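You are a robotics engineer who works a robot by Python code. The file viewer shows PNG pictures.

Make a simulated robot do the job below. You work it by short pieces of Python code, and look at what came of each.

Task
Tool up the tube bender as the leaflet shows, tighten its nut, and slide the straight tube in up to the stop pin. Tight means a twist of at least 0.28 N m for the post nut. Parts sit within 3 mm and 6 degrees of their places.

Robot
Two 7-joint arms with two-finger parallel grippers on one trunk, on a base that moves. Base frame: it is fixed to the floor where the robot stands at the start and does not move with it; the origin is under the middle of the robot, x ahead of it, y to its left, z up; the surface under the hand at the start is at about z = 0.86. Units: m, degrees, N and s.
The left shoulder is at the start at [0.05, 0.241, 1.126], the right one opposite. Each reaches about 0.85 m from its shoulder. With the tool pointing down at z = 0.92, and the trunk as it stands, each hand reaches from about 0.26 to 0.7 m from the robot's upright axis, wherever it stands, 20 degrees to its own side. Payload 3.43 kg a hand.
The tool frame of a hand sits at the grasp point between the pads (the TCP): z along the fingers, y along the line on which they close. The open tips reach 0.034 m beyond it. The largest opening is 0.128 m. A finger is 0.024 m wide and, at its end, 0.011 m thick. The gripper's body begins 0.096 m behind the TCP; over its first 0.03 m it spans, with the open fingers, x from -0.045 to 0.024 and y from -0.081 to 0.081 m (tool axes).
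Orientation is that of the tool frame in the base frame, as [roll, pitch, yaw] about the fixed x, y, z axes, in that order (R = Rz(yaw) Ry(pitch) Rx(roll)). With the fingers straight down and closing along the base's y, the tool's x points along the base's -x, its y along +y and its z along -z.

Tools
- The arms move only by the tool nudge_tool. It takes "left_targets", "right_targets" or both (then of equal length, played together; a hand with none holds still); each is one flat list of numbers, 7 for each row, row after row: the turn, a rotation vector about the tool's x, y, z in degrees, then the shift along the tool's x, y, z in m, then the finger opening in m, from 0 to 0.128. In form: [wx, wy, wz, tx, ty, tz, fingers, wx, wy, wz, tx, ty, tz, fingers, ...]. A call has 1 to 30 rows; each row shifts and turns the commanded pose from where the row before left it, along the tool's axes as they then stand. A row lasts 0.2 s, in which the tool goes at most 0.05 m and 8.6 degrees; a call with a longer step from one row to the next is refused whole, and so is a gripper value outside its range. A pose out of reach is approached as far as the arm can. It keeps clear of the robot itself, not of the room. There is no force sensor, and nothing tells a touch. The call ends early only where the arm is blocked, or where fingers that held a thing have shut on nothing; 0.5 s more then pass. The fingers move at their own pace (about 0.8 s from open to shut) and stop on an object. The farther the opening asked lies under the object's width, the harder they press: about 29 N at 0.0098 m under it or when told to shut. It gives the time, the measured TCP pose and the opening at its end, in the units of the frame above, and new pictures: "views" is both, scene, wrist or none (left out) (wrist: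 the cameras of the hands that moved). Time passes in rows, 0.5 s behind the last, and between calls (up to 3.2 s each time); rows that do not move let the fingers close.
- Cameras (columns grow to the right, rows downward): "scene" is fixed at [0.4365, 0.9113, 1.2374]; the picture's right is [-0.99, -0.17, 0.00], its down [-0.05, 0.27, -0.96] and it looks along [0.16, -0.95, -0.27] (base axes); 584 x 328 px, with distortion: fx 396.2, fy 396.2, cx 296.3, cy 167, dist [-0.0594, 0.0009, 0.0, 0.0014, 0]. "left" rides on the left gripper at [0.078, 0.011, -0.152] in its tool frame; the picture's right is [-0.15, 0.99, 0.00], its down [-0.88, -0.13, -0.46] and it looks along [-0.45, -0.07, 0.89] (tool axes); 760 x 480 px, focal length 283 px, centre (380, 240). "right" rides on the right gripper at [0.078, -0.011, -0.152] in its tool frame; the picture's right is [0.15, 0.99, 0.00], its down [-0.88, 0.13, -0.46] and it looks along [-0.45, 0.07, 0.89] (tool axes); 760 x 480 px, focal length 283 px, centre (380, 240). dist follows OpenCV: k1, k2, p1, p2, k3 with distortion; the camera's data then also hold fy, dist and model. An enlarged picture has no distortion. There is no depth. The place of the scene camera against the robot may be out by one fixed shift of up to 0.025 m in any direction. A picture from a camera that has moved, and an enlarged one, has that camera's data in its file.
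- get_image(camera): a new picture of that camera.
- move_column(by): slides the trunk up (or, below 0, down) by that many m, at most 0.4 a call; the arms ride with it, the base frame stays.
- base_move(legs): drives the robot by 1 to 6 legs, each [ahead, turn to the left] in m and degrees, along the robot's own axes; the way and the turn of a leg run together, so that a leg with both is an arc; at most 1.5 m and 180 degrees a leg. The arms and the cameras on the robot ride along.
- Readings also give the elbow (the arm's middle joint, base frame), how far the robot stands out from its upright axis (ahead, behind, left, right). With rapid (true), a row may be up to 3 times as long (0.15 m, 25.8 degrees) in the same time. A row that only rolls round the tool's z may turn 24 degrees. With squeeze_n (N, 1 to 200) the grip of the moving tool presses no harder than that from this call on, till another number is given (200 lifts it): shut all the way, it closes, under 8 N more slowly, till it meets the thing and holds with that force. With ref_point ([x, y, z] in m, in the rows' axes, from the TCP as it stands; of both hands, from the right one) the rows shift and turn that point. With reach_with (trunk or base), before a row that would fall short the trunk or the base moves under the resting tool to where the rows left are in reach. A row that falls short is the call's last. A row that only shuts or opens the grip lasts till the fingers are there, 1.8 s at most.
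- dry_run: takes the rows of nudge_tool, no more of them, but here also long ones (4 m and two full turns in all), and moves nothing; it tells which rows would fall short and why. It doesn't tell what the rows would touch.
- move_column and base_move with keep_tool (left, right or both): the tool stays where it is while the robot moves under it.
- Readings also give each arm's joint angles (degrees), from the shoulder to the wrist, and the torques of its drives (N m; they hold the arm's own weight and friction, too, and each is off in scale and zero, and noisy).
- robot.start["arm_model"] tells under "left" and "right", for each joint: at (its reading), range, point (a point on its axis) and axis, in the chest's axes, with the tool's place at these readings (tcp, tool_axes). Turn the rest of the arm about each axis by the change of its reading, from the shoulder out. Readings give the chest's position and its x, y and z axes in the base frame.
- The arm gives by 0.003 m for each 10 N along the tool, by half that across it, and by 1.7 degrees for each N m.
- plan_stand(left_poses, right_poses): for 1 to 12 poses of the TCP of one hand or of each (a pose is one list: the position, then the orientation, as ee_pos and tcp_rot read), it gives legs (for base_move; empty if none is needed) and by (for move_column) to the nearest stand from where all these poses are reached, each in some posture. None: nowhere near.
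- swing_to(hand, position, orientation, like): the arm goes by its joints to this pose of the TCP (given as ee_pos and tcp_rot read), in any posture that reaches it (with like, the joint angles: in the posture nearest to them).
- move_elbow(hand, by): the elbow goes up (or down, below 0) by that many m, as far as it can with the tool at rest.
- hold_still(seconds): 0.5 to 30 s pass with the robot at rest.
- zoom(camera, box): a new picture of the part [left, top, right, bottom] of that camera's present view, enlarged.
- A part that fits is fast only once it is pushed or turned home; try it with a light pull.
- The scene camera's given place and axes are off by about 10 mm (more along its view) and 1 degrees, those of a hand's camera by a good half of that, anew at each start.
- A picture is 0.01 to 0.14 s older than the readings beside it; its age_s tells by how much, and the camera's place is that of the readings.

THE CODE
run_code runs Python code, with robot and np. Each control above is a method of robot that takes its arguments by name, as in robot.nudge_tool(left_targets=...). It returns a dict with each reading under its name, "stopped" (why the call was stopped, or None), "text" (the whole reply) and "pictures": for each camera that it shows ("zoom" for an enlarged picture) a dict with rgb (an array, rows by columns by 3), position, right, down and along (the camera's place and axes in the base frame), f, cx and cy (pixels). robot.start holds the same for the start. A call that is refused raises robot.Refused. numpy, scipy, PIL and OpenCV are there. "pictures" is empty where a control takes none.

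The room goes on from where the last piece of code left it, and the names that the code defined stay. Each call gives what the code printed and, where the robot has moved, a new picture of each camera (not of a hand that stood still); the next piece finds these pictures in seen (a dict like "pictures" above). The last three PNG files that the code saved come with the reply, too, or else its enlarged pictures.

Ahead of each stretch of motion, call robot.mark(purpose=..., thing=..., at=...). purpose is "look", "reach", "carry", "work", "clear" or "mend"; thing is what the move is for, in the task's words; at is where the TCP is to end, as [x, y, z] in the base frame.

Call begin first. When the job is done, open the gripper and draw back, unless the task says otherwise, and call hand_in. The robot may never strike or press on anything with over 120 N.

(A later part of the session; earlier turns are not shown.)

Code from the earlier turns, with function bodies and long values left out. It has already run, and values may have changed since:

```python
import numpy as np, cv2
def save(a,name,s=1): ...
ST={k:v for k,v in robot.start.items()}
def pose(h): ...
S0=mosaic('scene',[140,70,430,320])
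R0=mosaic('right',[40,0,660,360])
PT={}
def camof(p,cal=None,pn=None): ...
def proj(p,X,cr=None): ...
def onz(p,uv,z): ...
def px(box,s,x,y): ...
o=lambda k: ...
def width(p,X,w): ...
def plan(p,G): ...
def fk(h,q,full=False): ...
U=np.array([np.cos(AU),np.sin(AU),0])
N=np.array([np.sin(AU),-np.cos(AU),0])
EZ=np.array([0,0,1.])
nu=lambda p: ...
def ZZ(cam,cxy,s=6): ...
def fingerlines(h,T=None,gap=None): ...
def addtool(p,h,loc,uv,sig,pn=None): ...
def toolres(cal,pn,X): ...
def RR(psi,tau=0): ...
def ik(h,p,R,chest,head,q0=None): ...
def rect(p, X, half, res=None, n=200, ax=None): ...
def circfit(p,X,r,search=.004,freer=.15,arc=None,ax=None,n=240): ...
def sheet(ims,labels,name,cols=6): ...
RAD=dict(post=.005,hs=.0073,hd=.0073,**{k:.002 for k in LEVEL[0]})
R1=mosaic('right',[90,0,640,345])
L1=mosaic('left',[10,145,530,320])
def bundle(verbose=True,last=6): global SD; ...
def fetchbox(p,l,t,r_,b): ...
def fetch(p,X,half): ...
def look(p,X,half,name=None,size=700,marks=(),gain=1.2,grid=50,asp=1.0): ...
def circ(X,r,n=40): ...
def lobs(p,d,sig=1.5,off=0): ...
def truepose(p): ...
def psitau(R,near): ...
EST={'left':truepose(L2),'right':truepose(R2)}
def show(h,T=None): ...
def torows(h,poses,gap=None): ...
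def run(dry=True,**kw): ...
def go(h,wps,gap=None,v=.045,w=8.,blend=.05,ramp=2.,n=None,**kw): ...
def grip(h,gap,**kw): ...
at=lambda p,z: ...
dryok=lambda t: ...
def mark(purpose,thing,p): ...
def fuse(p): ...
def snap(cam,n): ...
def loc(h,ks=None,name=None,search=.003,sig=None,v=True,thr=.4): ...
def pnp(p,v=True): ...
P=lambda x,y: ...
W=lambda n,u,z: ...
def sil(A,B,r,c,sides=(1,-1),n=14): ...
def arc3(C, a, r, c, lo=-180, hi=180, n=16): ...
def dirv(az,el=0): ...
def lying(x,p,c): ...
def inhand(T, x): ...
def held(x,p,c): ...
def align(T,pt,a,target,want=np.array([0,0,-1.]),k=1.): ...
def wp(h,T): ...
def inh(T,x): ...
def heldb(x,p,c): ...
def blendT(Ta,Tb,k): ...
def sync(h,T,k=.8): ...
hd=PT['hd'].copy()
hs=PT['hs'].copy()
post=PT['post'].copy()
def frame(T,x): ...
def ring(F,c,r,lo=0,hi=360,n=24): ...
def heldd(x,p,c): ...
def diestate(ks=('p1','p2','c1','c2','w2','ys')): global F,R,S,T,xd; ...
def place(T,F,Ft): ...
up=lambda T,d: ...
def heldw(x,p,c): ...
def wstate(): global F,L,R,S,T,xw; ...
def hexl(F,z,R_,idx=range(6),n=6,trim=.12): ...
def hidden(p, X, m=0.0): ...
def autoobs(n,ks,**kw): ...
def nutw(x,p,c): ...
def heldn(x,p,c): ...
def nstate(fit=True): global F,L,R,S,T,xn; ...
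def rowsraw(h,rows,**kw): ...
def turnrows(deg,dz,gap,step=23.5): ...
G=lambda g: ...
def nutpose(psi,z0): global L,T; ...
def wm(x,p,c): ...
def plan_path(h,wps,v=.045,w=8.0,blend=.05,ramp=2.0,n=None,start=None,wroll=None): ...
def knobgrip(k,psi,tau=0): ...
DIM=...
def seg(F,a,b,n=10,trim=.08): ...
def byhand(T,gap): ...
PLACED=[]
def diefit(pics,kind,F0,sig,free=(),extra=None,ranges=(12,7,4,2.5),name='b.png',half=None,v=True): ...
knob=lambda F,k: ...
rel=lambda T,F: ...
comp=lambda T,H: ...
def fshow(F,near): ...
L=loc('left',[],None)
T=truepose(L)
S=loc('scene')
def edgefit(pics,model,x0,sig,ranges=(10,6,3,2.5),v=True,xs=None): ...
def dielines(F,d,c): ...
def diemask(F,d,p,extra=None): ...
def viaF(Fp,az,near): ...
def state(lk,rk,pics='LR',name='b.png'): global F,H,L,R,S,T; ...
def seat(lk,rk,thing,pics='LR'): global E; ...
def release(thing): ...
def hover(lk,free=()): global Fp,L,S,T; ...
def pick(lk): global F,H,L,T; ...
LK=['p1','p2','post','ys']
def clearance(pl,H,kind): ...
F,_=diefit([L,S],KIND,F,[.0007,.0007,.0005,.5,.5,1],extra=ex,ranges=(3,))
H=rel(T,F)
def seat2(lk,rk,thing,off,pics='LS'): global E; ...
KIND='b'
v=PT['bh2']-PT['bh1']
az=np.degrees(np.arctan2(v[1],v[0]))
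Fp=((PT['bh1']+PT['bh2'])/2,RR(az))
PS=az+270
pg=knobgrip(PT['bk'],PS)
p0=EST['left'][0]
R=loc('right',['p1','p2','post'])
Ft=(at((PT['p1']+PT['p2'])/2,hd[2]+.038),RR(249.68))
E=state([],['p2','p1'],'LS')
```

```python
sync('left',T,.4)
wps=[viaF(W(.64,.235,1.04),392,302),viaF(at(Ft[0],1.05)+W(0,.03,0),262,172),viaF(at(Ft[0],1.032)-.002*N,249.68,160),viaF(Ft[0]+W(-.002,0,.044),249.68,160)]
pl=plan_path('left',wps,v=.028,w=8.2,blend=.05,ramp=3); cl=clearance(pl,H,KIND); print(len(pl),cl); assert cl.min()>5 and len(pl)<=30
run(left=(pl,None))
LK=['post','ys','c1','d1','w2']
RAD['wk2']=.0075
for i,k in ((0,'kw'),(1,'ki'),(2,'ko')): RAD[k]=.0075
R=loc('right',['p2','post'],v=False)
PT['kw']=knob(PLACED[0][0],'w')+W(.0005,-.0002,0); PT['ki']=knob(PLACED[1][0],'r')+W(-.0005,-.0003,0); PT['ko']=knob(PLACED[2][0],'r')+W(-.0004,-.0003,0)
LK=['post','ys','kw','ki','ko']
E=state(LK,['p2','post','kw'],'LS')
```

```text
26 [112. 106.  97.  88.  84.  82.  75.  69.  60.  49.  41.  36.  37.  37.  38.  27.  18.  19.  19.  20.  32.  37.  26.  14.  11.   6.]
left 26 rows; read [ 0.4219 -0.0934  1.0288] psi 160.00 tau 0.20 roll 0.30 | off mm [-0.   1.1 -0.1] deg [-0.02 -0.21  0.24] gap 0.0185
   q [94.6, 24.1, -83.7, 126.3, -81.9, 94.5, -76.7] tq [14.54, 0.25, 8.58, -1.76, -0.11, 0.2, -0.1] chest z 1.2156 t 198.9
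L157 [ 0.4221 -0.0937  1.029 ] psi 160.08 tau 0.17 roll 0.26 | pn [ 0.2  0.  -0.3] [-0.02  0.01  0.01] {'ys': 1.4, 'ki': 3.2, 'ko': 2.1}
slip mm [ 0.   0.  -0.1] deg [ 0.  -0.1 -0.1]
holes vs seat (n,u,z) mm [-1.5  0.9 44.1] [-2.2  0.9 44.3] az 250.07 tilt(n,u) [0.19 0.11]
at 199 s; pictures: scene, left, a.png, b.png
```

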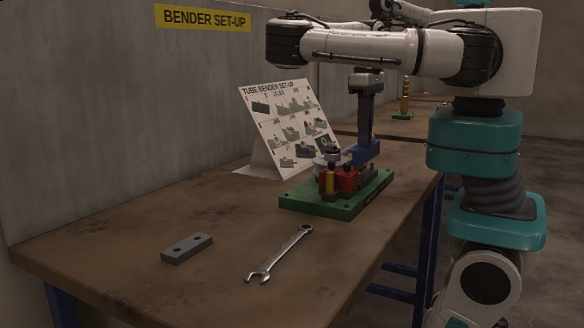

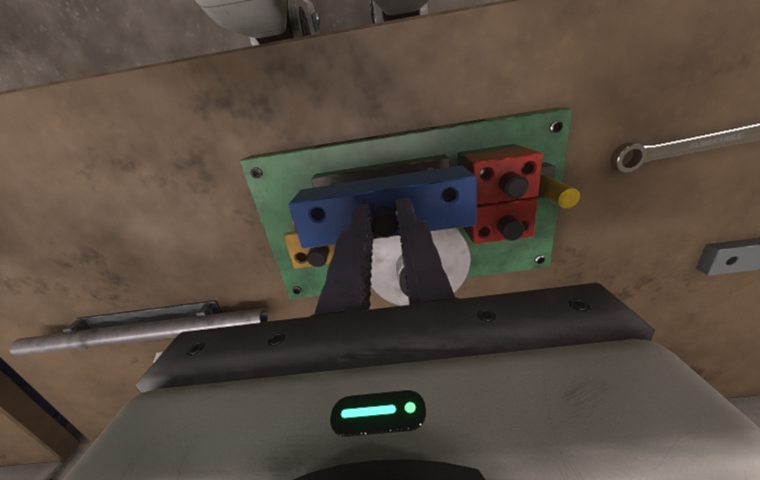

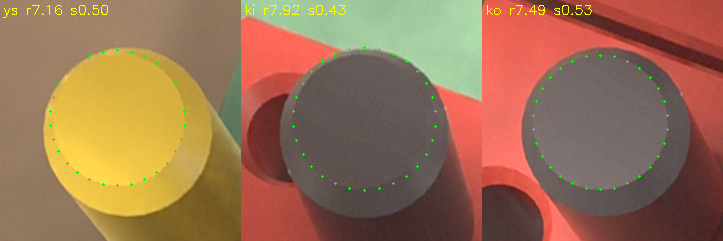

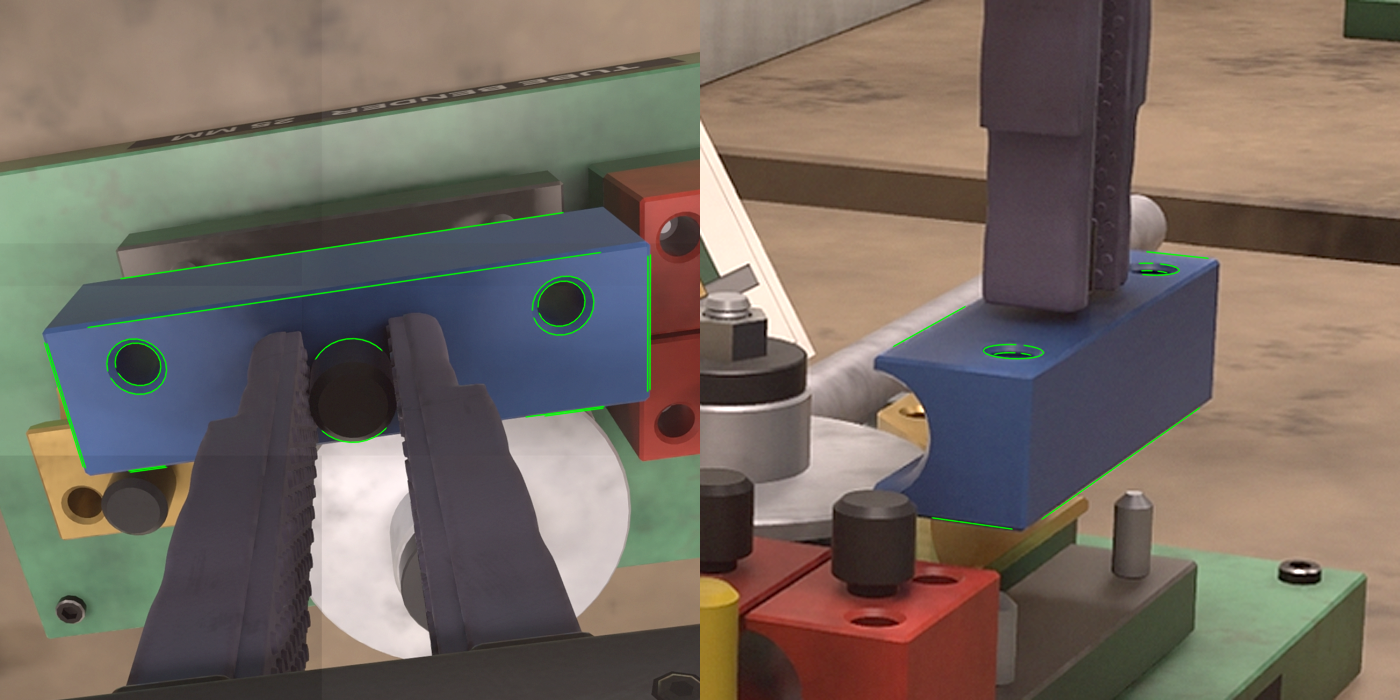

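```python
LK=['ys','ko']
seat2(LK,['post'],'pressure die',(-.002,-.0003))
```

```text
left 9 rows; read [ 0.4236 -0.0959  0.9975] psi 159.70 tau 0.10 roll 0.20 | off mm [ 0.  -0.8 -1.3] deg [ 0.01 -0.13  0.01] gap 0.0185
   q [91.2, 24.2, -87.2, 126.6, -87.2, 92.3, -77.4] tq [14.23, -1.33, 8.69, -0.84, 0.22, -0.02, -0.13] chest z 1.2156 t 200.8
L160 [ 0.4236 -0.0954  0.9975] psi 159.65 tau 0.08 roll 0.27 | pn [-0.3 -0.1 -0.3] [-0.02  0.02  0.02] {'ys': 1.6, 'ko': 1.0}
slip mm [-0.1 -0.1  0. ] deg [-0.1 -0.3 -0.2]
holes vs seat (n,u,z) mm [ 0.1 -0.1 12.3] [-0.1 -0.1 13.1] az 249.80 tilt(n,u) [0.02 0.46]
left 6 rows; read [ 0.423  -0.0947  0.9849] psi 159.50 tau 0.20 roll 0.10 | off mm [-0.6  0.4  2.1] deg [-0.12 -0.19 -0.19] gap 0.0185
   q [89.7, 24.3, -88.6, 126.8, -89.5, 91.3, -77.5] tq [11.06, -1.12, 6.49, -0.35, 0.07, -0.51, -0.21] chest z 1.2158 t 202.1
L163 [ 0.4231 -0.0952  0.985 ] psi 159.57 tau 0.13 roll 0.09 | pn [-0.4 -0.5 -0.6] [-0.03  0.02  0.02] {'ys': 1.8, 'ko': 1.2}
slip mm [-0.   0.1  0. ] deg [ 0.1  0.2 -0.2]
holes vs seat (n,u,z) mm [-0.1 -0.4  0.1] [-0.6 -0.4  0.3] az 249.92 tilt(n,u) [0.22 0.07]
at 202 s; pictures: scene, left, a.png, b.png
```

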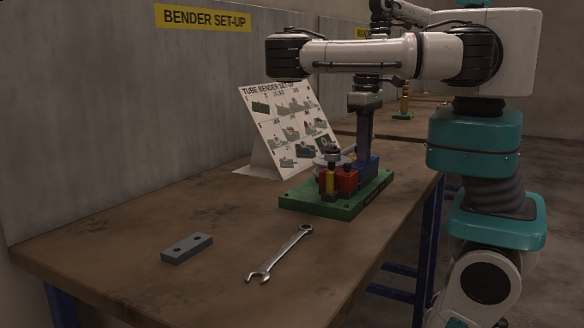

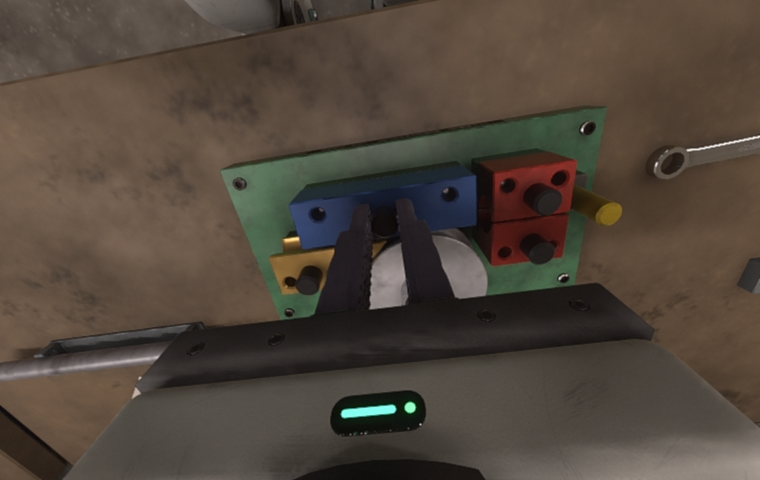

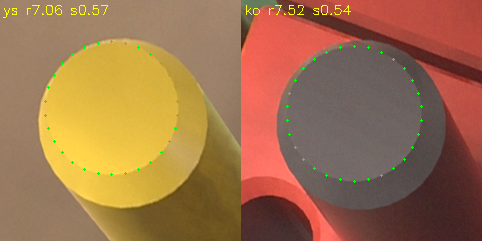

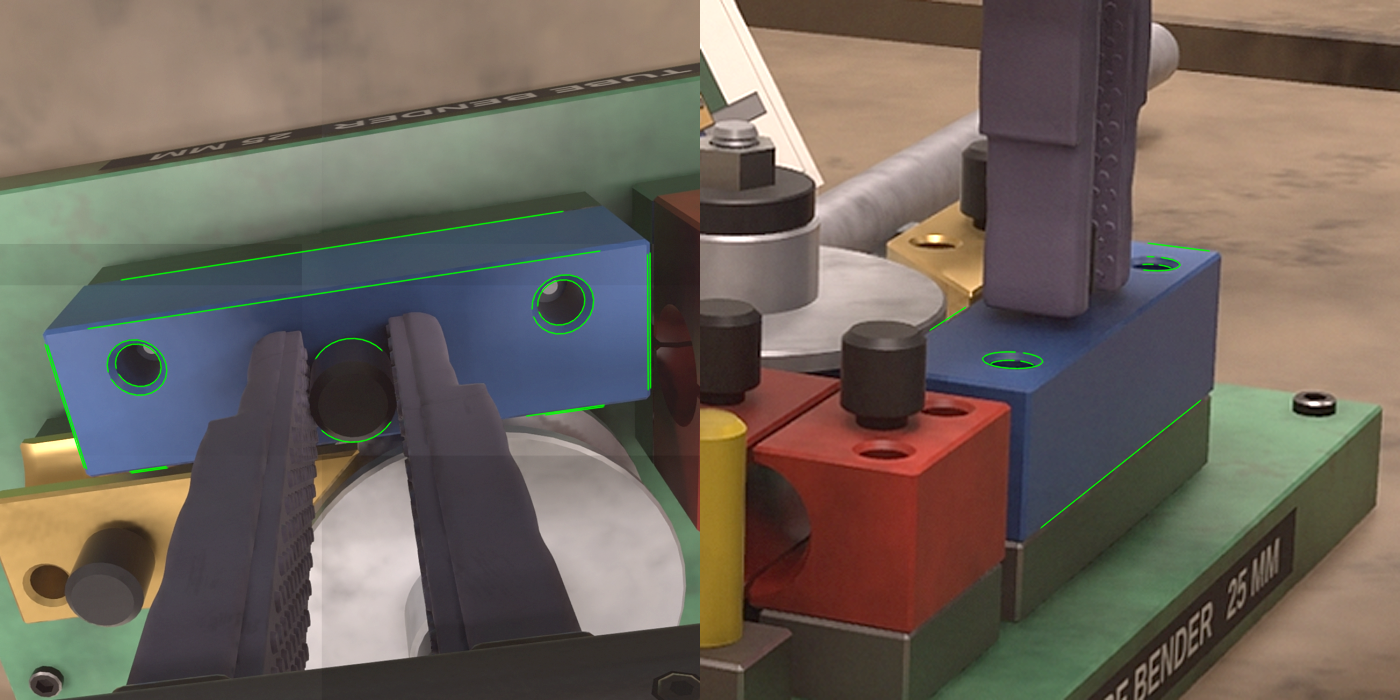

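```python
te=PT['te'].copy(); tail=onz(R0,px([50,0],.9,105,475),te[2]); print(nu(te),nu(tail),np.linalg.norm(te-tail))
print('rack posts',[nu(onz(R0,px([50,0],.9,*q),.889)) for q in((440,578),(428,690),(1108,912),(1076,1006))])
def tubem(x,p,c):
    A,B=x[:3],x[3:6]; f=lambda a:A+a*(B-A); a=(B-A)/np.linalg.norm(B-A)
    if p['name']=='S0': return sil(f(.1),f(.97),x[6],c,n=20)
    if p['name']=='L1': return sil(f(.03),f(.97),x[6],c,n=30)+[arc3(A,a,x[6],c,-70,70),arc3(B,a,x[6],c,-70,70)]
    return sil(f(.03),f(.97),x[6],c,n=30)+[arc3(B,a,x[6],c,-70,70),arc3(A,a,x[6],c,-70,70)]
xt=edgefit([R1,L1,S0],tubem,list(te)+list(tail)+[.0125],[.002]*6+[.0005],ranges=(8,4,3))
TA,TB=xt[:3],xt[3:6]; print(nu(TA),nu(TB),np.linalg.norm(TA-TB),np.degrees(np.arctan2(*(TA-TB)[1::-1])))
AX=at((PT['c1']+PT['c2']+PT['d1']+PT['d2'])/4,hd[2]+.019); print('axis',nu(AX),'post',nu(post),'pin',nu(hs))
C=AX+.029*U-.0004*N
def gm(x,p,c):
    t=np.radians(np.linspace(-65,65,25)); return [C+x[1]*EZ+x[0]*(-np.cos(t)[:,None]*N+np.sin(t)[:,None]*EZ)]
xg=edgefit([S],gm,[.0142,0],[.001,.001],ranges=(8,4))
a=look(S,C,.025,size=600,marks=gm(xg,S,None),gain=2); b=look(R1,TA,.03,size=600,marks=tubem(xt,R1,camof(R1)[0])); save(np.hstack([a,b]),'a.png')
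```

```text
[ 0.597  -0.1311  0.8875] [ 0.5982 -0.5029  0.8875] 0.3717997899970169
rack posts [array([ 0.5792, -0.4149,  0.889 ]), array([ 0.6134, -0.414 ,  0.889 ]), array([ 0.5777, -0.2155,  0.889 ]), array([ 0.6126, -0.2152,  0.889 ])]
edgefit [ 0.5139 -0.3301  0.8877  0.3868 -0.6773  0.888   0.0125] med res 0.23
[ 0.5965 -0.1311  0.8877] [ 0.598  -0.5008  0.888 ] 0.36971496579842844 69.90083614223428
axis [0.4503 0.169  0.9285] post [0.5058 0.0833 0.9905] pin [0.4499 0.219  0.9094]
edgefit [ 0.0139 -0.0003] med res 0.29
at 202 s; pictures: a.png
```

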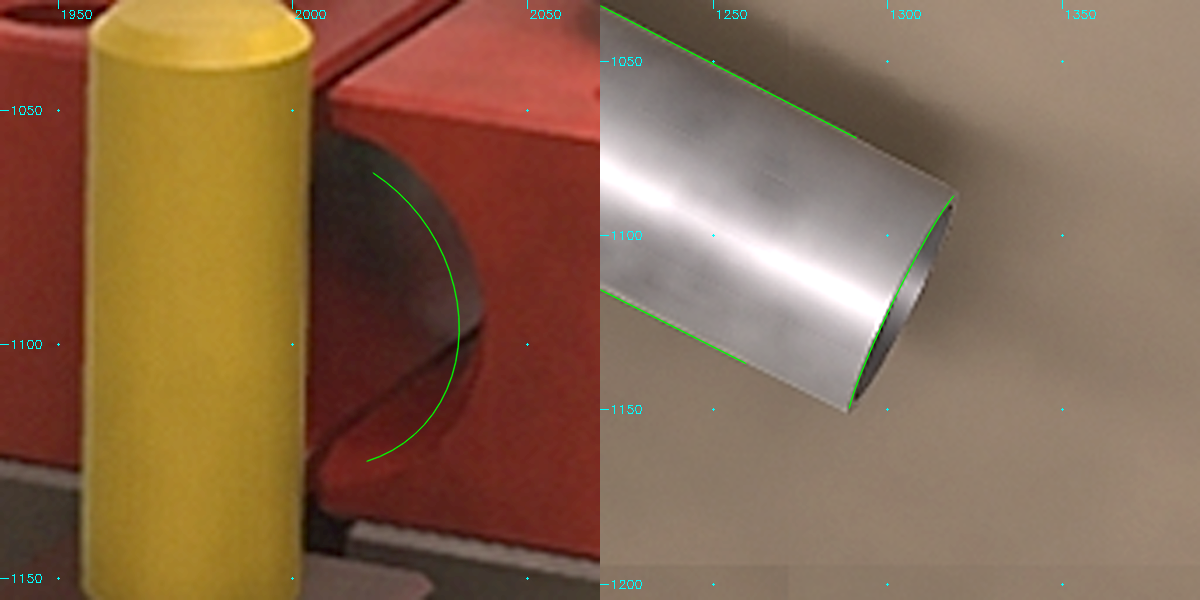

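```python
release('pressure die'); PLACED.append((Ft,dict(DIM['b'])))
R=loc('right',['post','kw','ko'],None); EST['right']=truepose(R)
PR=69.9; gp=TA+(TB-TA)*.207/.3697; pg=gp+[0,0,.020]
mark('reach','tube',pg)
wl=[(at(EST['left'][0],1.055),160,0),(W(.42,.19,1.085),160,0)]
wr=[(pg+[0,0,.10],PR+5,0),(pg+[0,0,.038],PR,0)]
n=max(len(plan_path('left',wl,v=.03)),len(plan_path('right',wr,v=.035)))
r=run(left=(plan_path('left',wl,v=.03,n=n,blend=.03),[.036]*7+[.10]*(n-7)),right=(plan_path('right',wr,v=.035,n=n),.05)); print(r['left_elbow'],r['right_elbow'])
R=loc('right',[],None); T=truepose(R)
def vis(p,ls,extra=None):
    out=[]
    for l in ls:
        uv=proj(p,l); ok=(uv[:,0]>40)&(uv[:,1]>40)&(uv[:,0]<p['rgb'].shape[1]-40)&(uv[:,1]<p['rgb'].shape[0]-40)
        if 'gap' in p: ok&=~hidden(p,l,.002)
        if extra: ok&=~extra(p,l)
        out.append(ok)
    return out
def tubelines(A,B,c):
    a=(B-A)/np.linalg.norm(B-A); return sil(A+.004*a,B-.004*a,.0125,c,n=60)+[arc3(A,a,.0125,c,-70,70),arc3(B,a,.0125,c,-70,70)]
def tubeof(x,A,B):
    a=(A-B)/np.linalg.norm(A-B); return A+x[0]*N+x[1]*EZ+x[4]*a,B+x[2]*N+x[3]*EZ+x[4]*a
def tubefit(pics,A,B,sig,extra=None,ranges=(12,7,4,2.5)):
    MK={p['name']:vis(p,tubelines(A,B,camof(p)[0]),extra) for p in pics}
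    def model(x,p,c):
        out=[]
        for l,ok in zip(tubelines(*tubeof(x,A,B),c),MK[p['name']]):
            idx=np.flatnonzero(ok); out+=[l[g] for g in np.split(idx,np.flatnonzero(np.diff(idx)>1)+1) if len(g)>1]
        return out
    pics=[p for p in pics if model(np.zeros(5),p,camof(p)[0])]
    x=edgefit(pics,model,np.zeros(5),sig,ranges)
    for p in pics: p['mk']=model(x,p,camof(p)[0])
    return tubeof(x,A,B)
A,B=tubefit([R],TA,TB,[.001,.0001,.001,.0001,.0001]); print('grip point in tool',T[1].T@(A+(B-A)*.56-T[0])*1e3,np.degrees(np.arctan2(*(A-B)[1::-1])))
look(R,gp,.13,'a.png',marks=R['mk'],gain=1)
```

```text
left 2 rows; read [ 0.4244 -0.0956  0.9835] psi 159.50 tau 0.10 roll 0.10 | off mm [ 0.8 -0.5 -1.3] deg [-0.09 -0.1  -0.19] gap 0.0356
   q [89.5, 24.4, -88.7, 126.7, -89.7, 91.2, -77.6] tq [10.44, 0.1, 5.13, -0.56, -0.14, 0.14, -0.11] chest z 1.2157 t 203.5
R166 [ 0.3832 -0.4068  1.1302] psi 175.05 tau -0.00 roll -0.20 | pn [-0.   0.4  0.5] [ 0.07 -0.01  0.01] {'post': 0.2, 'kw': 0.1}
left 16 rows; read [0.4602 0.0327 1.0822] psi 159.50 tau 0.10 roll -0.10 | off mm [ 0.4  0.4 -2.8] deg [-0.13 -0.06 -0.5 ] gap 0.1002
   q [98.4, 53.1, -73.6, 136.7, -69.5, 101.7, -93.5] tq [8.54, -1.72, 3.87, -2.55, -0.14, 0.22, -0.04] chest z 1.216 t 207.2
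right 16 rows; read [ 0.4417 -0.5241  0.9459] psi 69.90 tau 0.00 roll -0.10 | off mm [-1.   0.4  0. ] deg [ 0.03  0.09 -0.  ] gap 0.0498
   q [100.7, 60.5, -110.5, 98.5, -86.2, 78.4, -53.9] tq [11.07, -0.84, 6.21, -0.08, -0.06, -0.01, -0.03] chest z 1.216 t 207.2
[0.5296, 0.3196, 1.2522] [0.1528, -0.5892, 1.2392]
R167 no marks [ 0.4418 -0.525   0.9457] psi 69.91 tau -0.05 roll -0.05
edgefit [ 0.0004 -0.      0.0004 -0.     -0.    ] med res 0.29
grip point in tool [ 0.7258  1.1973 57.8545] 69.89671218267625
at 207 s; pictures: scene, right, left, a.png
```

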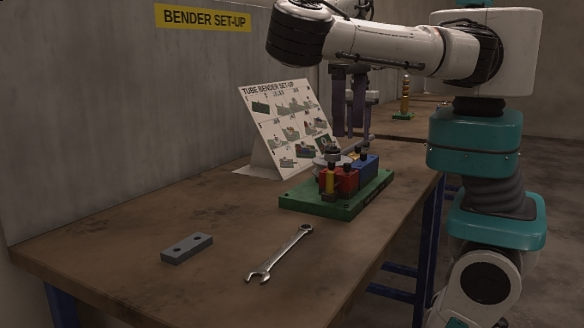

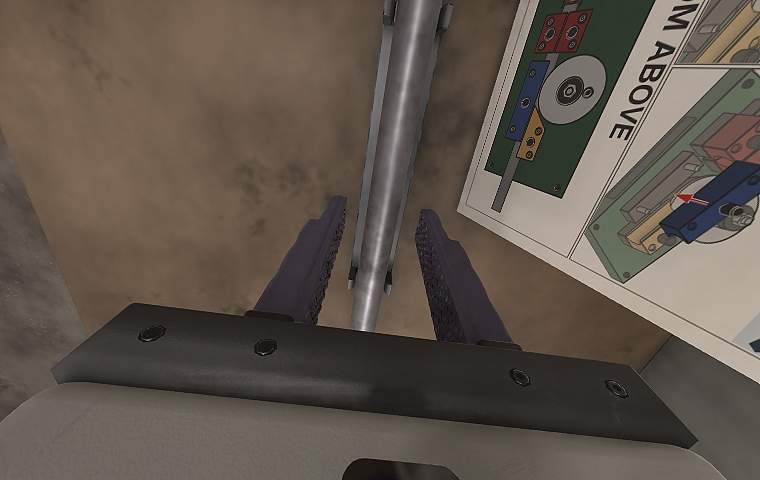

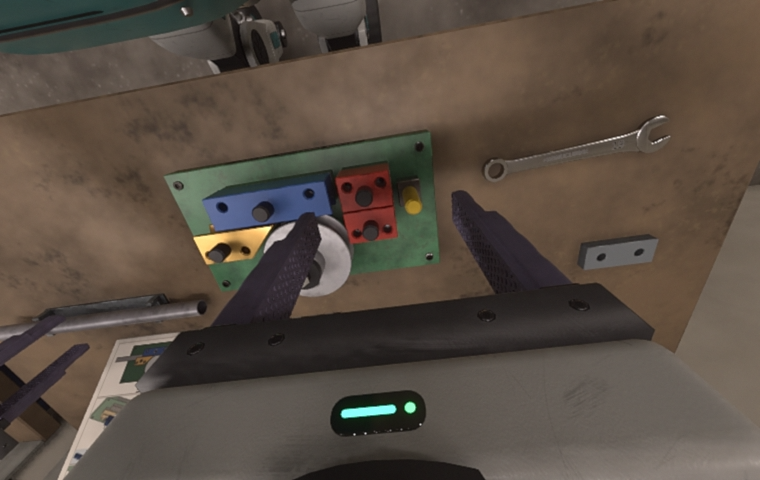

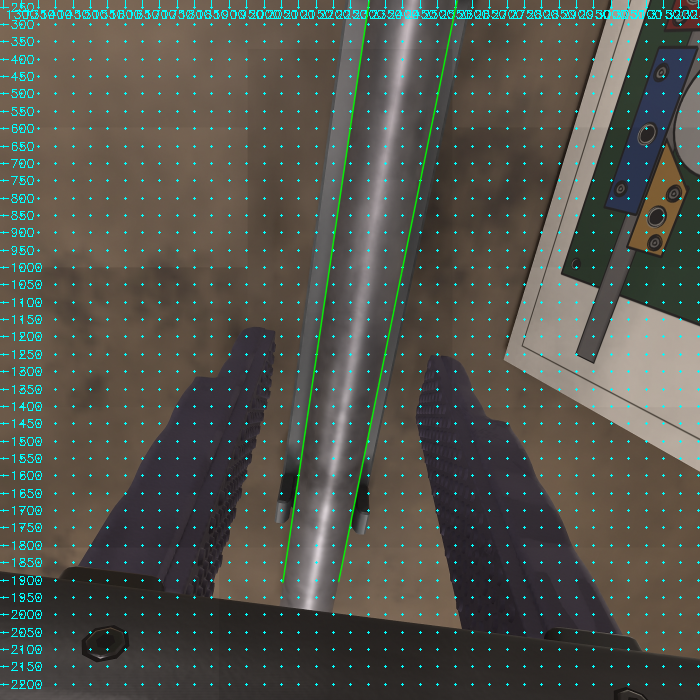

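```python
sync('right',T,.7); pg=A+(B-A)*.56+[0,0,.020]
go('right',[(pg,PR,0)],v=.012,gap=.04)
R=loc('right',[],None); T=truepose(R)
A,B=tubefit([R],A,B,[.001,.0001,.001,.0001,.0001]); e=T[1].T@(A+(B-A)*.56-T[0]); print('grip point in tool',e*1e3); assert abs(e[1])<.004
d=.7*e[1]*T[1][:,1] if abs(e[1])>.001 else np.zeros(3)
run(dry=False,right=([(EST['right'][0]+d,EST['right'][1],PR)]*(2 if d.any() else 1),0.)); assert ST['right_finger_gap']>.02
HA,HB=[T[1].T@(q-T[0]) for q in(A,B)]; HA[1]=HB[1]=0; print(HA,HB)
uw=nu(PLACED[0][0][0])[1]-.033; nA=nu(AX)[0]; PR=69.68
p1=W(nA,uw-.014,AX[2])-RR(PR)@HA
mark('carry','tube',p1)
go('right',[(pg+[0,0,.047],PR,0),(p1+W(0,-.025,.003),PR,0),(p1,PR,0)],v=.022,blend=.025,ramp=3)
def tstate(sig=(.002,.002,.002,.002,.002),pics='LSR'):
    global L,S,R,T,A,B,HA,HB
    R=loc('right',[],None); T=truepose(R); S=loc('scene'); L=loc('left',LK2,None,v=False)
    A,B=T[0]+T[1]@HA,T[0]+T[1]@HB
    A,B=tubefit([dict(L=L,S=S,R=R)[c] for c in pics],A,B,sig,extra=byhand(T,ST['right_finger_gap']))
    print('front',np.round(nu(A-W(nA,uw,AX[2]))*1e3,1),'tail',np.round(nu(B-W(nA,uw,AX[2]))*1e3,1),'to pin %.1f'%((nu(hs)[1]-.009-nu(A)[1])*1e3),'in hand',np.round((T[1].T@(A-T[0])-HA)*1e3,1),np.round((T[1].T@(B-T[0])-HB)*1e3,1))
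    save(np.hstack([look(L,A-.03*U,.07,size=700,marks=L['mk'],gain=1.3,grid=0),look(S,(A+B)/2,.075,size=700,marks=S.get('mk',[]),gain=1.7,grid=0)]),'b.png')
for k in 'ABCD': RAD[k]=.0055
L=loc('left',['ys','ko','ki','kw'],'a.png'); LK2=['ys','ko','ki','kw']
tstate()
```

```text
right 6 rows; read [ 0.4446 -0.5245  0.9068] psi 70.00 tau -0.30 roll 0.40 | off mm [ 1.5  0.2 -1.1] deg [ 0.14 -0.48  0.1 ] gap 0.04
   q [96.1, 59.6, -111.4, 97.2, -88.8, 73.2, -53.7] tq [11.01, -0.59, 5.86, 0.09, -0.07, -0.1, 0.0] chest z 1.216 t 208.7
R168 no marks [ 0.4437 -0.5253  0.907 ] psi 69.96 tau -0.27 roll 0.39
edgefit [ 0.     -0.      0.0004 -0.      0.    ] med res 0.25
grip point in tool [ 0.2953 -0.6872 19.1626]
right 1 rows; read [ 0.4444 -0.5244  0.9069] psi 70.00 tau -0.30 roll 0.40 | off mm [ 1.3  0.3 -1. ] deg [ 0.14 -0.48  0.1 ] gap 0.0238
   q [96.1, 59.6, -111.4, 97.2, -88.9, 73.2, -53.7] tq [11.42, -0.51, 6.05, -0.29, 0.0, -0.06, -0.02] chest z 1.216 t 209.5
[0.2073 0.     0.0203] [-0.1624  0.      0.0182]
right 13 rows; read [ 0.3312 -0.4033  0.9466] psi 69.50 tau 0.10 roll 0.30 | off mm [ 0.3 -0.2 -2.2] deg [-0.2  -0.25 -0.18] gap 0.0239
   q [103.5, 69.6, -112.2, 135.3, -93.8, 79.9, -25.0] tq [8.59, -0.84, 5.74, 0.72, -0.01, -0.11, -0.03] chest z 1.2159 t 212.5
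L169 [0.4601 0.0321 1.0831] psi 159.56 tau 0.05 roll -0.07 | pn [-0.3 -0.1  0.1] [-0.02  0.02  0.  ] {'ys': 1.1, 'ko': 0.5, 'ki': 0.2, 'kw': 0.6}
R170 no marks [ 0.3308 -0.4031  0.9478] psi 69.47 tau 0.04 roll 0.38
edgefit [-0.0004  0.0013  0.0001  0.0012  0.0001] med res 0.43
front [  0.3 -13.9   0.1] tail [  -0.5 -383.6    2.3] to pin 265.7 in hand [ 0.1 -0.4 -1.3] [ 0.1  0.1 -1.1]
at 213 s; pictures: scene, right, a.png, b.png
```

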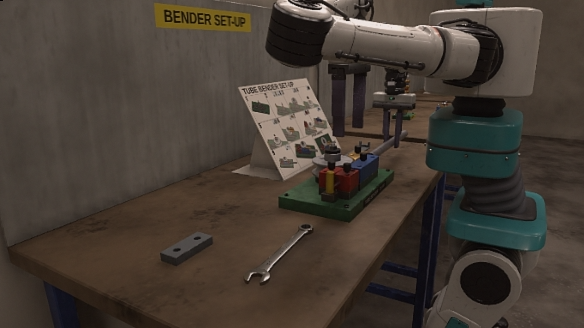

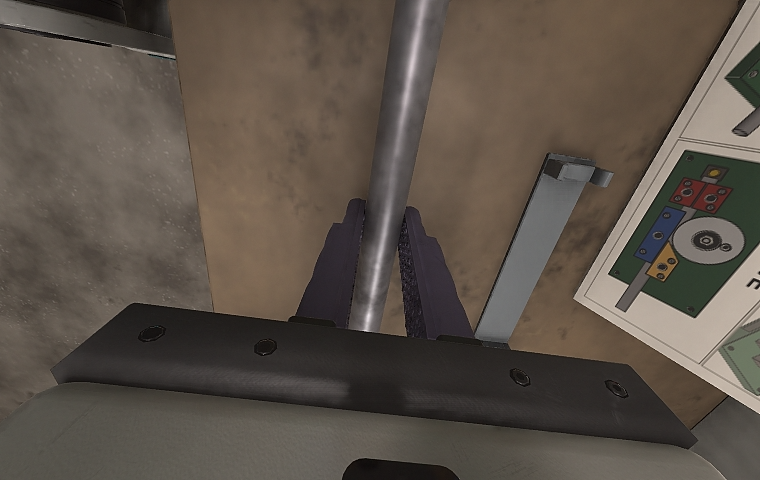

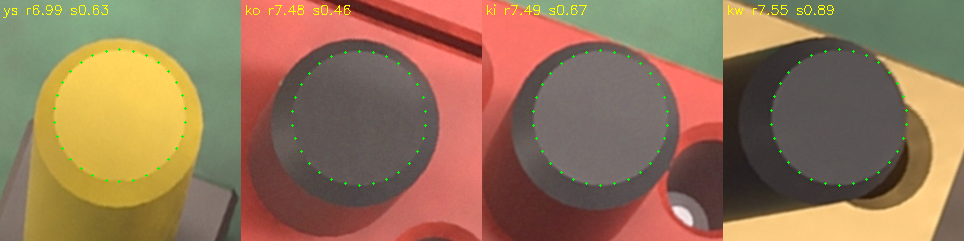

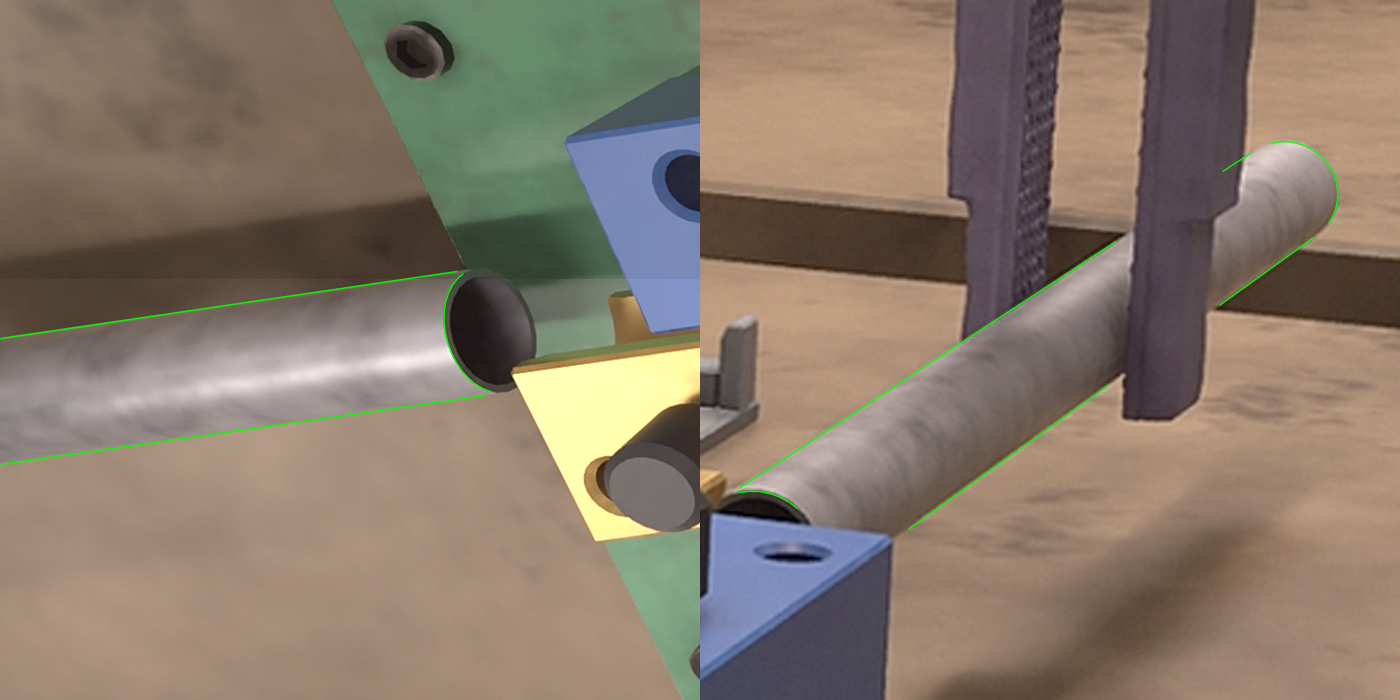

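```python
HA,HB=[T[1].T@(q-T[0]) for q in(A,B)]
EST['right']=T
Ta=align(T,A,(A-B)/np.linalg.norm(A-B),W(nA,uw,AX[2]-.0002),want=U)
sl=lambda d:wp('right',(Ta[0]+d*U,Ta[1]))
mark('work','tube',Ta[0]+.186*U)
go('right',[sl(0),sl(.045)],v=.009,blend=.005)
tstate()
ok=abs(nu(A)[1]-uw-.045)<.004 and np.abs(nu(A-AX)[[0,2]]).max()<.002 and np.abs(nu(B-AX)[[0,2]]).max()<.004
print(ok)
```

```text
right 9 rows; read [ 0.3516 -0.3488  0.947 ] psi 69.50 tau -0.30 roll 0.10 | off mm [ 0.3 -0.8  0.8] deg [ 0.09  0.26 -0.1 ] gap 0.0239
   q [100.9, 57.2, -109.4, 134.8, -93.1, 78.2, -13.2] tq [9.88, -0.89, 5.68, 0.13, 0.03, -0.09, 0.0] chest z 1.2159 t 214.7
R173 no marks [ 0.3512 -0.349   0.9469] psi 69.50 tau -0.30 roll 0.10
edgefit [ 0.0003 -0.0002 -0.0001 -0.0005 -0.0006] med res 0.35
front [ 0.8 43.4  0.2] tail [  -0.2 -326.3   -0. ] to pin 208.4 in hand [-0.6  0.3  0.2] [-0.6 -0.1  0.5]
True
at 215 s; pictures: scene, right, b.png
```

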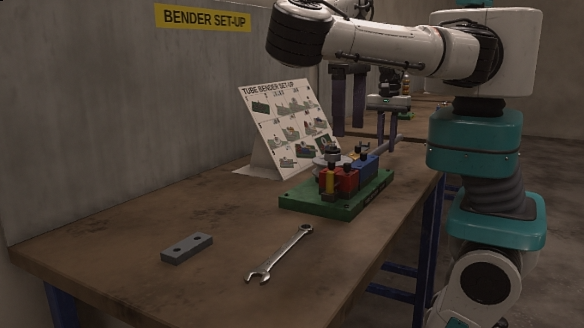

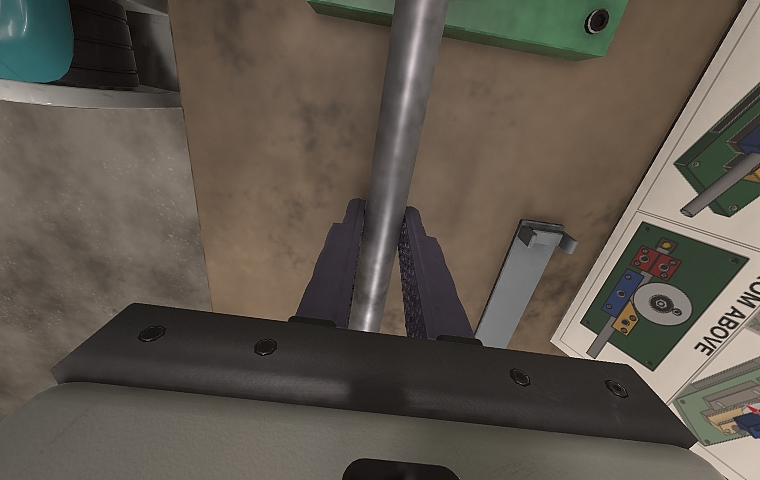

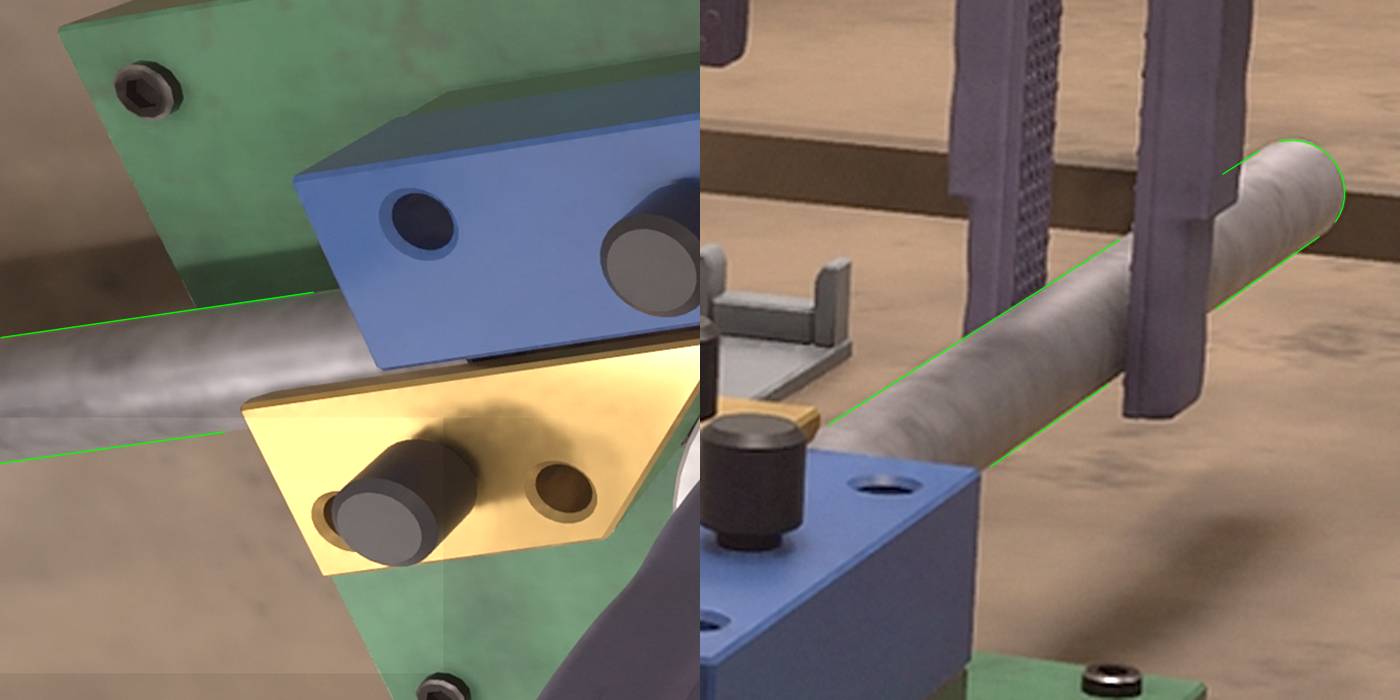

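```python
Ta=(Ta[0]-.0003*N,Ta[1])
go('right',[sl(.188)],v=.011)
tstate(sig=(.001,.001,.002,.002,.002))
print('fingers to wiper %.1f mm'%((uw-nu(T[0])[1]-.012)*1e3))
look(L,W(nA,.14,.94),.05,'a.png',gain=1.5,grid=0)
```

```text
right 16 rows; read [ 0.3999 -0.2141  0.9455] psi 69.80 tau -0.60 roll 0.20 | off mm [-0.8 -0.3 -0.7] deg [0.34 0.07 0.2 ] gap 0.0239
   q [98.0, 26.1, -104.6, 124.6, -90.7, 76.3, 7.3] tq [11.97, 0.26, 6.27, -0.06, -0.02, -0.07, 0.0] chest z 1.2159 t 218.3
R176 no marks [ 0.4005 -0.2151  0.9464] psi 69.77 tau -0.54 roll 0.25
edgefit [ 0.0004 -0.0009 -0.     -0.0012 -0.0002] med res 0.29
front [ -0.3 186.6  -0.1] tail [   0.4 -183.2   -2. ] to pin 65.3 in hand [-0.2  0.4  0.9] [-0.2 -0.   1.2]
fingers to wiper 8.8 mm
at 218 s; pictures: scene, right, b.png, a.png
```

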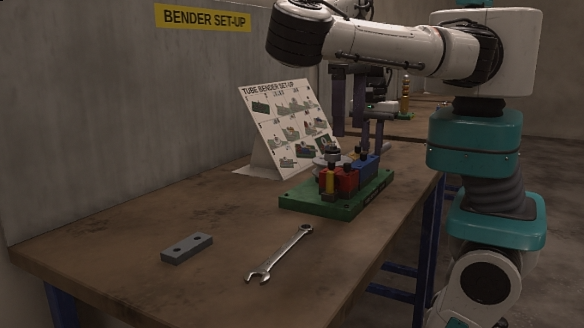

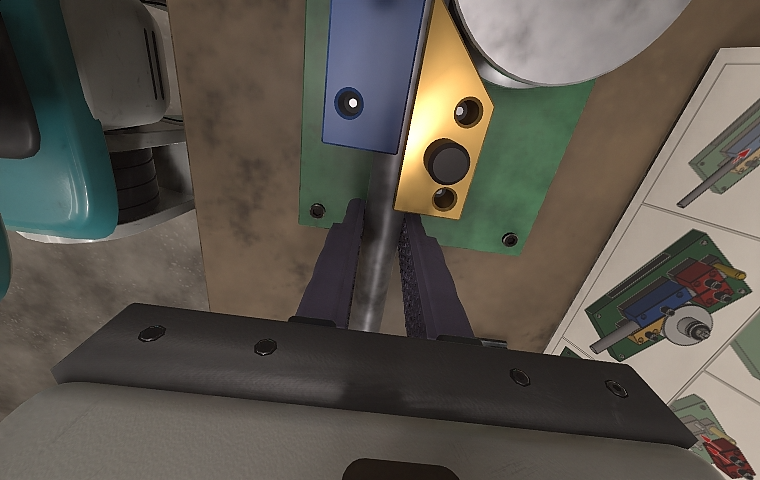

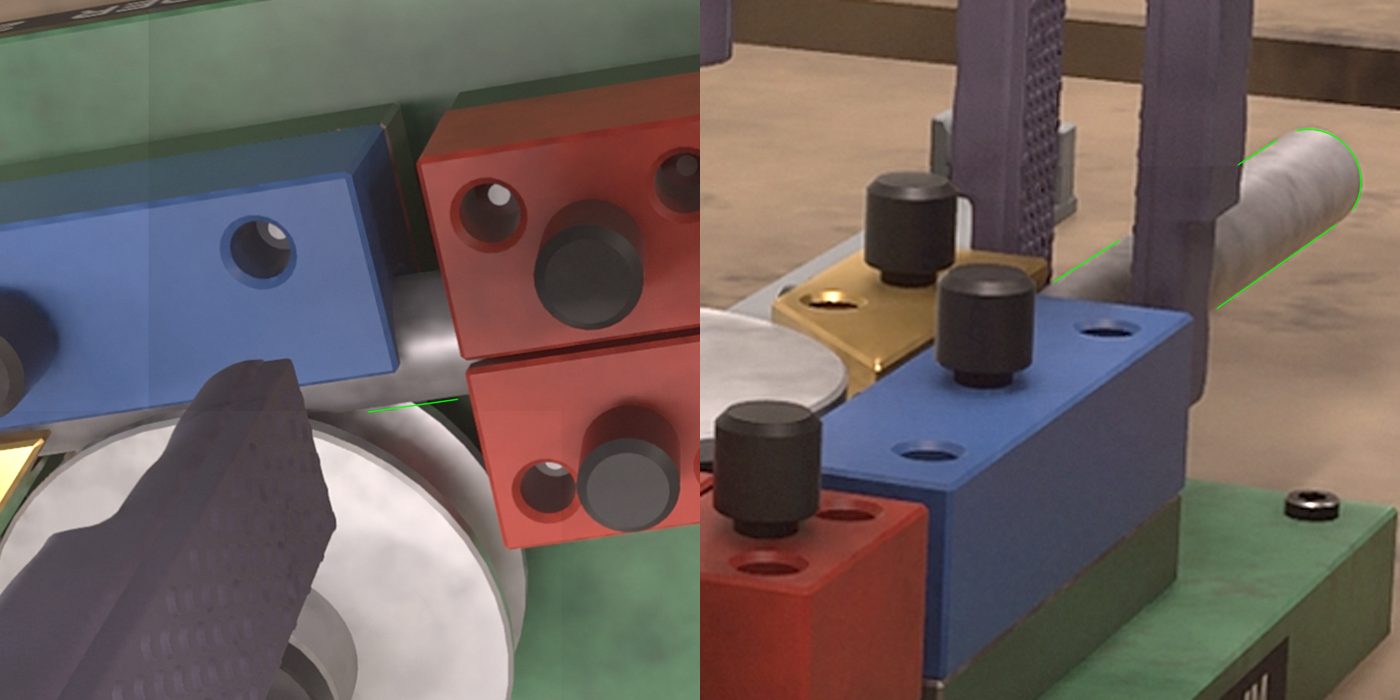

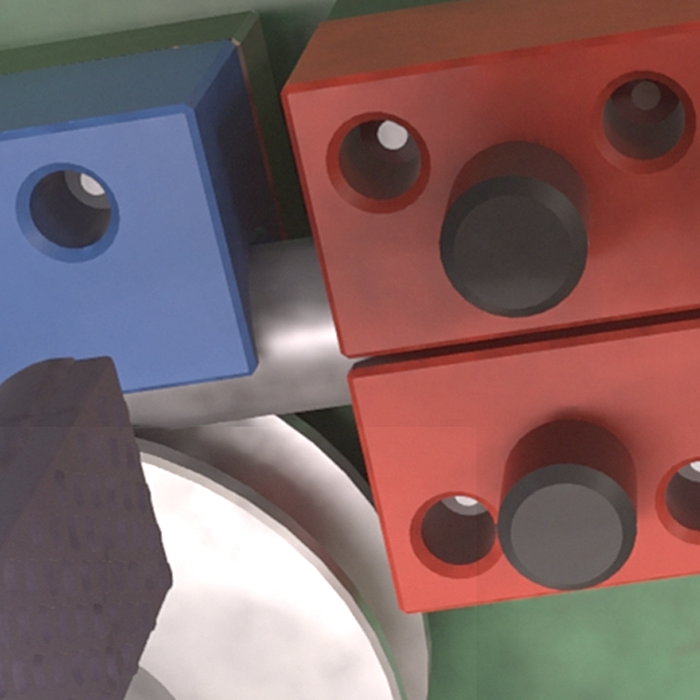

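```python
HA,HB=[T[1].T@(q-T[0]) for q in(A,B)]
mark('reach','tube',Ta[0]+.108*U)
grip('right',.042)
go('right',[sl(.108)],v=.02)
Tn=pose('right'); HA,HB=[Tn[1].T@(q-Tn[0]) for q in(A,B-[0,0,.001])]
tstate(sig=(.001,.001,.002,.003,.001))
```

```text
right 1 rows; read [ 0.3999 -0.2139  0.9455] psi 69.80 tau -0.60 roll 0.20 | off mm [-0.8 -0.1 -0.7] deg [0.34 0.07 0.2 ] gap 0.0424
   q [98.0, 26.1, -104.6, 124.6, -90.7, 76.3, 7.2] tq [11.18, 1.01, 5.47, 0.21, 0.0, -0.05, -0.05] chest z 1.216 t 219.1
right 7 rows; read [ 0.3725 -0.2895  0.9465] psi 69.80 tau -0.70 roll 0.20 | off mm [-0.4 -0.7  0.3] deg [0.43 0.03 0.2 ] gap 0.0424
   q [100.0, 43.2, -108.0, 132.2, -92.3, 76.2, -2.4] tq [10.07, -0.72, 4.88, 0.1, 0.03, 0.02, 0.01] chest z 1.2161 t 220.8
R179 no marks [ 0.3724 -0.2898  0.9464] psi 69.83 tau -0.64 roll 0.24
edgefit [ 0.0013  0.0013 -0.0013 -0.0021  0.0005] med res 0.43
front [  0.9 186.7   0.9] tail [  -0.8 -183.    -5. ] to pin 65.1 in hand [ 0.5  1.3 -1.3] [ 0.4 -1.3  2.1]
at 221 s; pictures: scene, right, b.png
```

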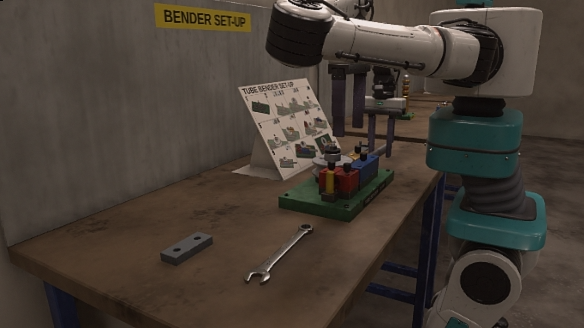

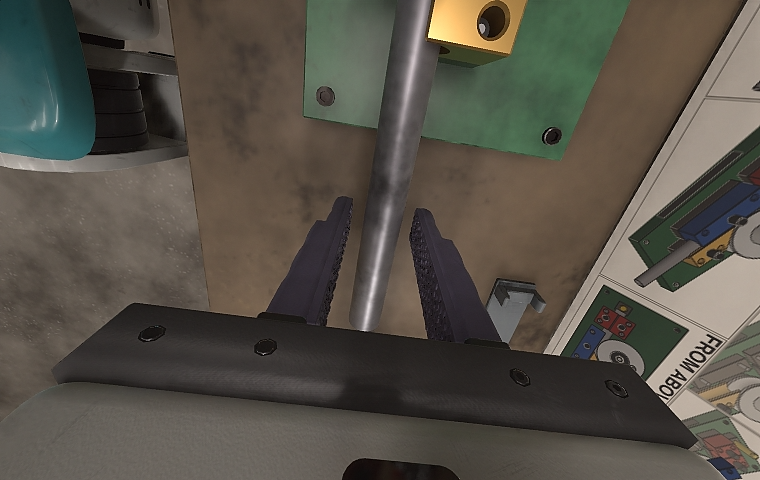

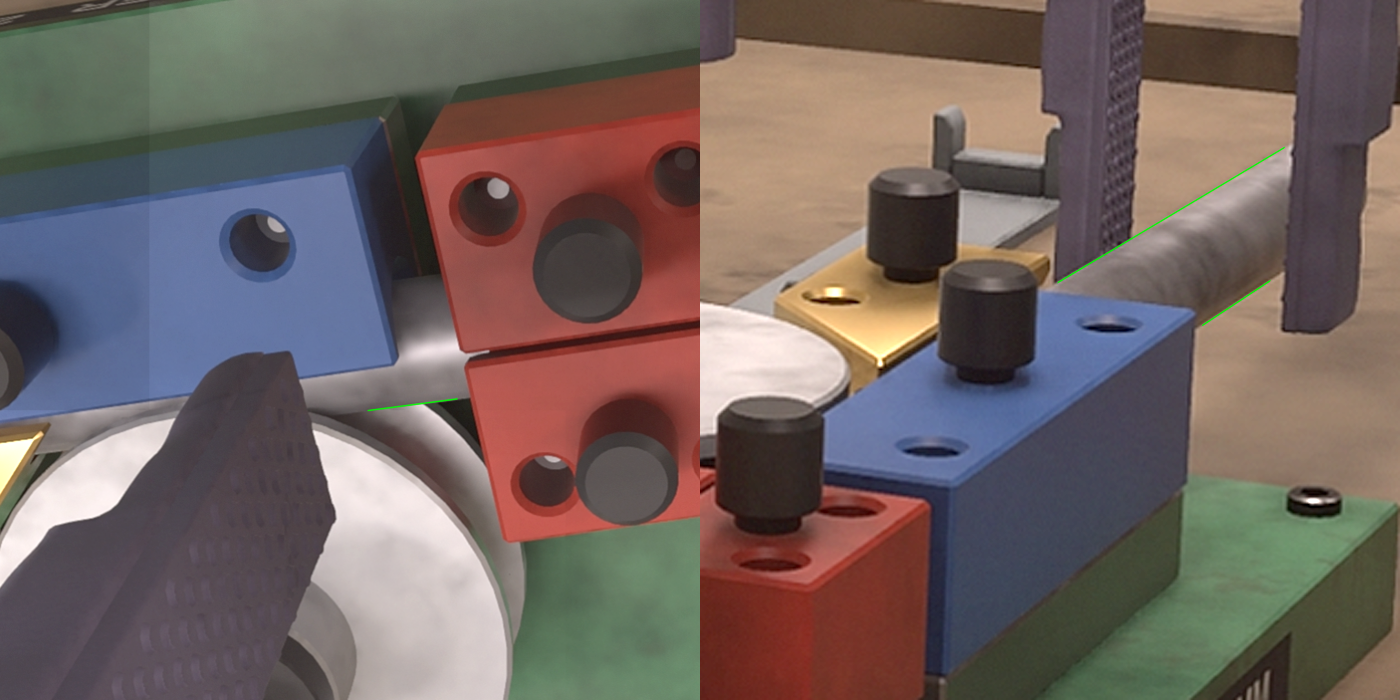

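```python
EST['right']=T
grip('right',0.); assert ST['right_finger_gap']>.02
HA,HB=[T[1].T@(q-T[0]) for q in(A,B)]; print(HA,HB); HA[1]=HB[1]=0
A,B=T[0]+T[1]@HA,T[0]+T[1]@HB
upin=nu(hs)[1]-.009
Ta=align(T,A,(A-B)/np.linalg.norm(A-B),W(nA-.0003,upin,AX[2]-.0006),want=U)
mark('work','tube',Ta[0])
go('right',[sl(-.056),sl(-.004)],v=.008,blend=.005)
tstate(sig=(.001,.001,.002,.003,.002))
save(np.hstack([look(L,W(nA,upin,.935),.03,size=650,gain=1.6,grid=0,marks=[arc3(A,U,.0125,camof(L)[0],-80,80)]),look(S,W(nA,upin,.935),.03,size=650,gain=2,grid=0)]),'a.png')
```

```text
right 1 rows; read [ 0.3725 -0.2895  0.9464] psi 69.80 tau -0.60 roll 0.20 | off mm [ 0.1  0.3 -0. ] deg [-0.02  0.05 -0.03] gap 0.0242
   q [100.0, 43.1, -108.0, 132.1, -92.3, 76.3, -2.3] tq [9.65, 0.31, 5.04, 0.24, -0.01, -0.07, -0.02] chest z 1.2161 t 221.9
[0.2871 0.002  0.0203] [-0.0827 -0.0006  0.0221]
right 10 rows; read [ 0.3945 -0.2319  0.95  ] psi 69.60 tau 0.50 roll 0.40 | off mm [0.7 0.3 0.4] deg [-0.27 -0.07 -0.08] gap 0.0242
   q [98.5, 28.9, -104.8, 126.3, -90.5, 77.6, 6.3] tq [10.43, -0.22, 5.67, -0.43, 0.02, -0.23, 0.13] chest z 1.2161 t 224.2
R182 no marks [ 0.3942 -0.2318  0.9498] psi 69.64 tau 0.59 roll 0.42
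edgefit [ 0.0005 -0.0004 -0.0001 -0.0012 -0.0006] med res 0.52
front [  0.8 247.6  -2.3] tail [  -0.1 -122.2   -1.1] to pin 4.2 in hand [-0.6  0.5  0.4] [-0.6 -0.1  1.2]
at 224 s; pictures: scene, right, b.png, a.png
```

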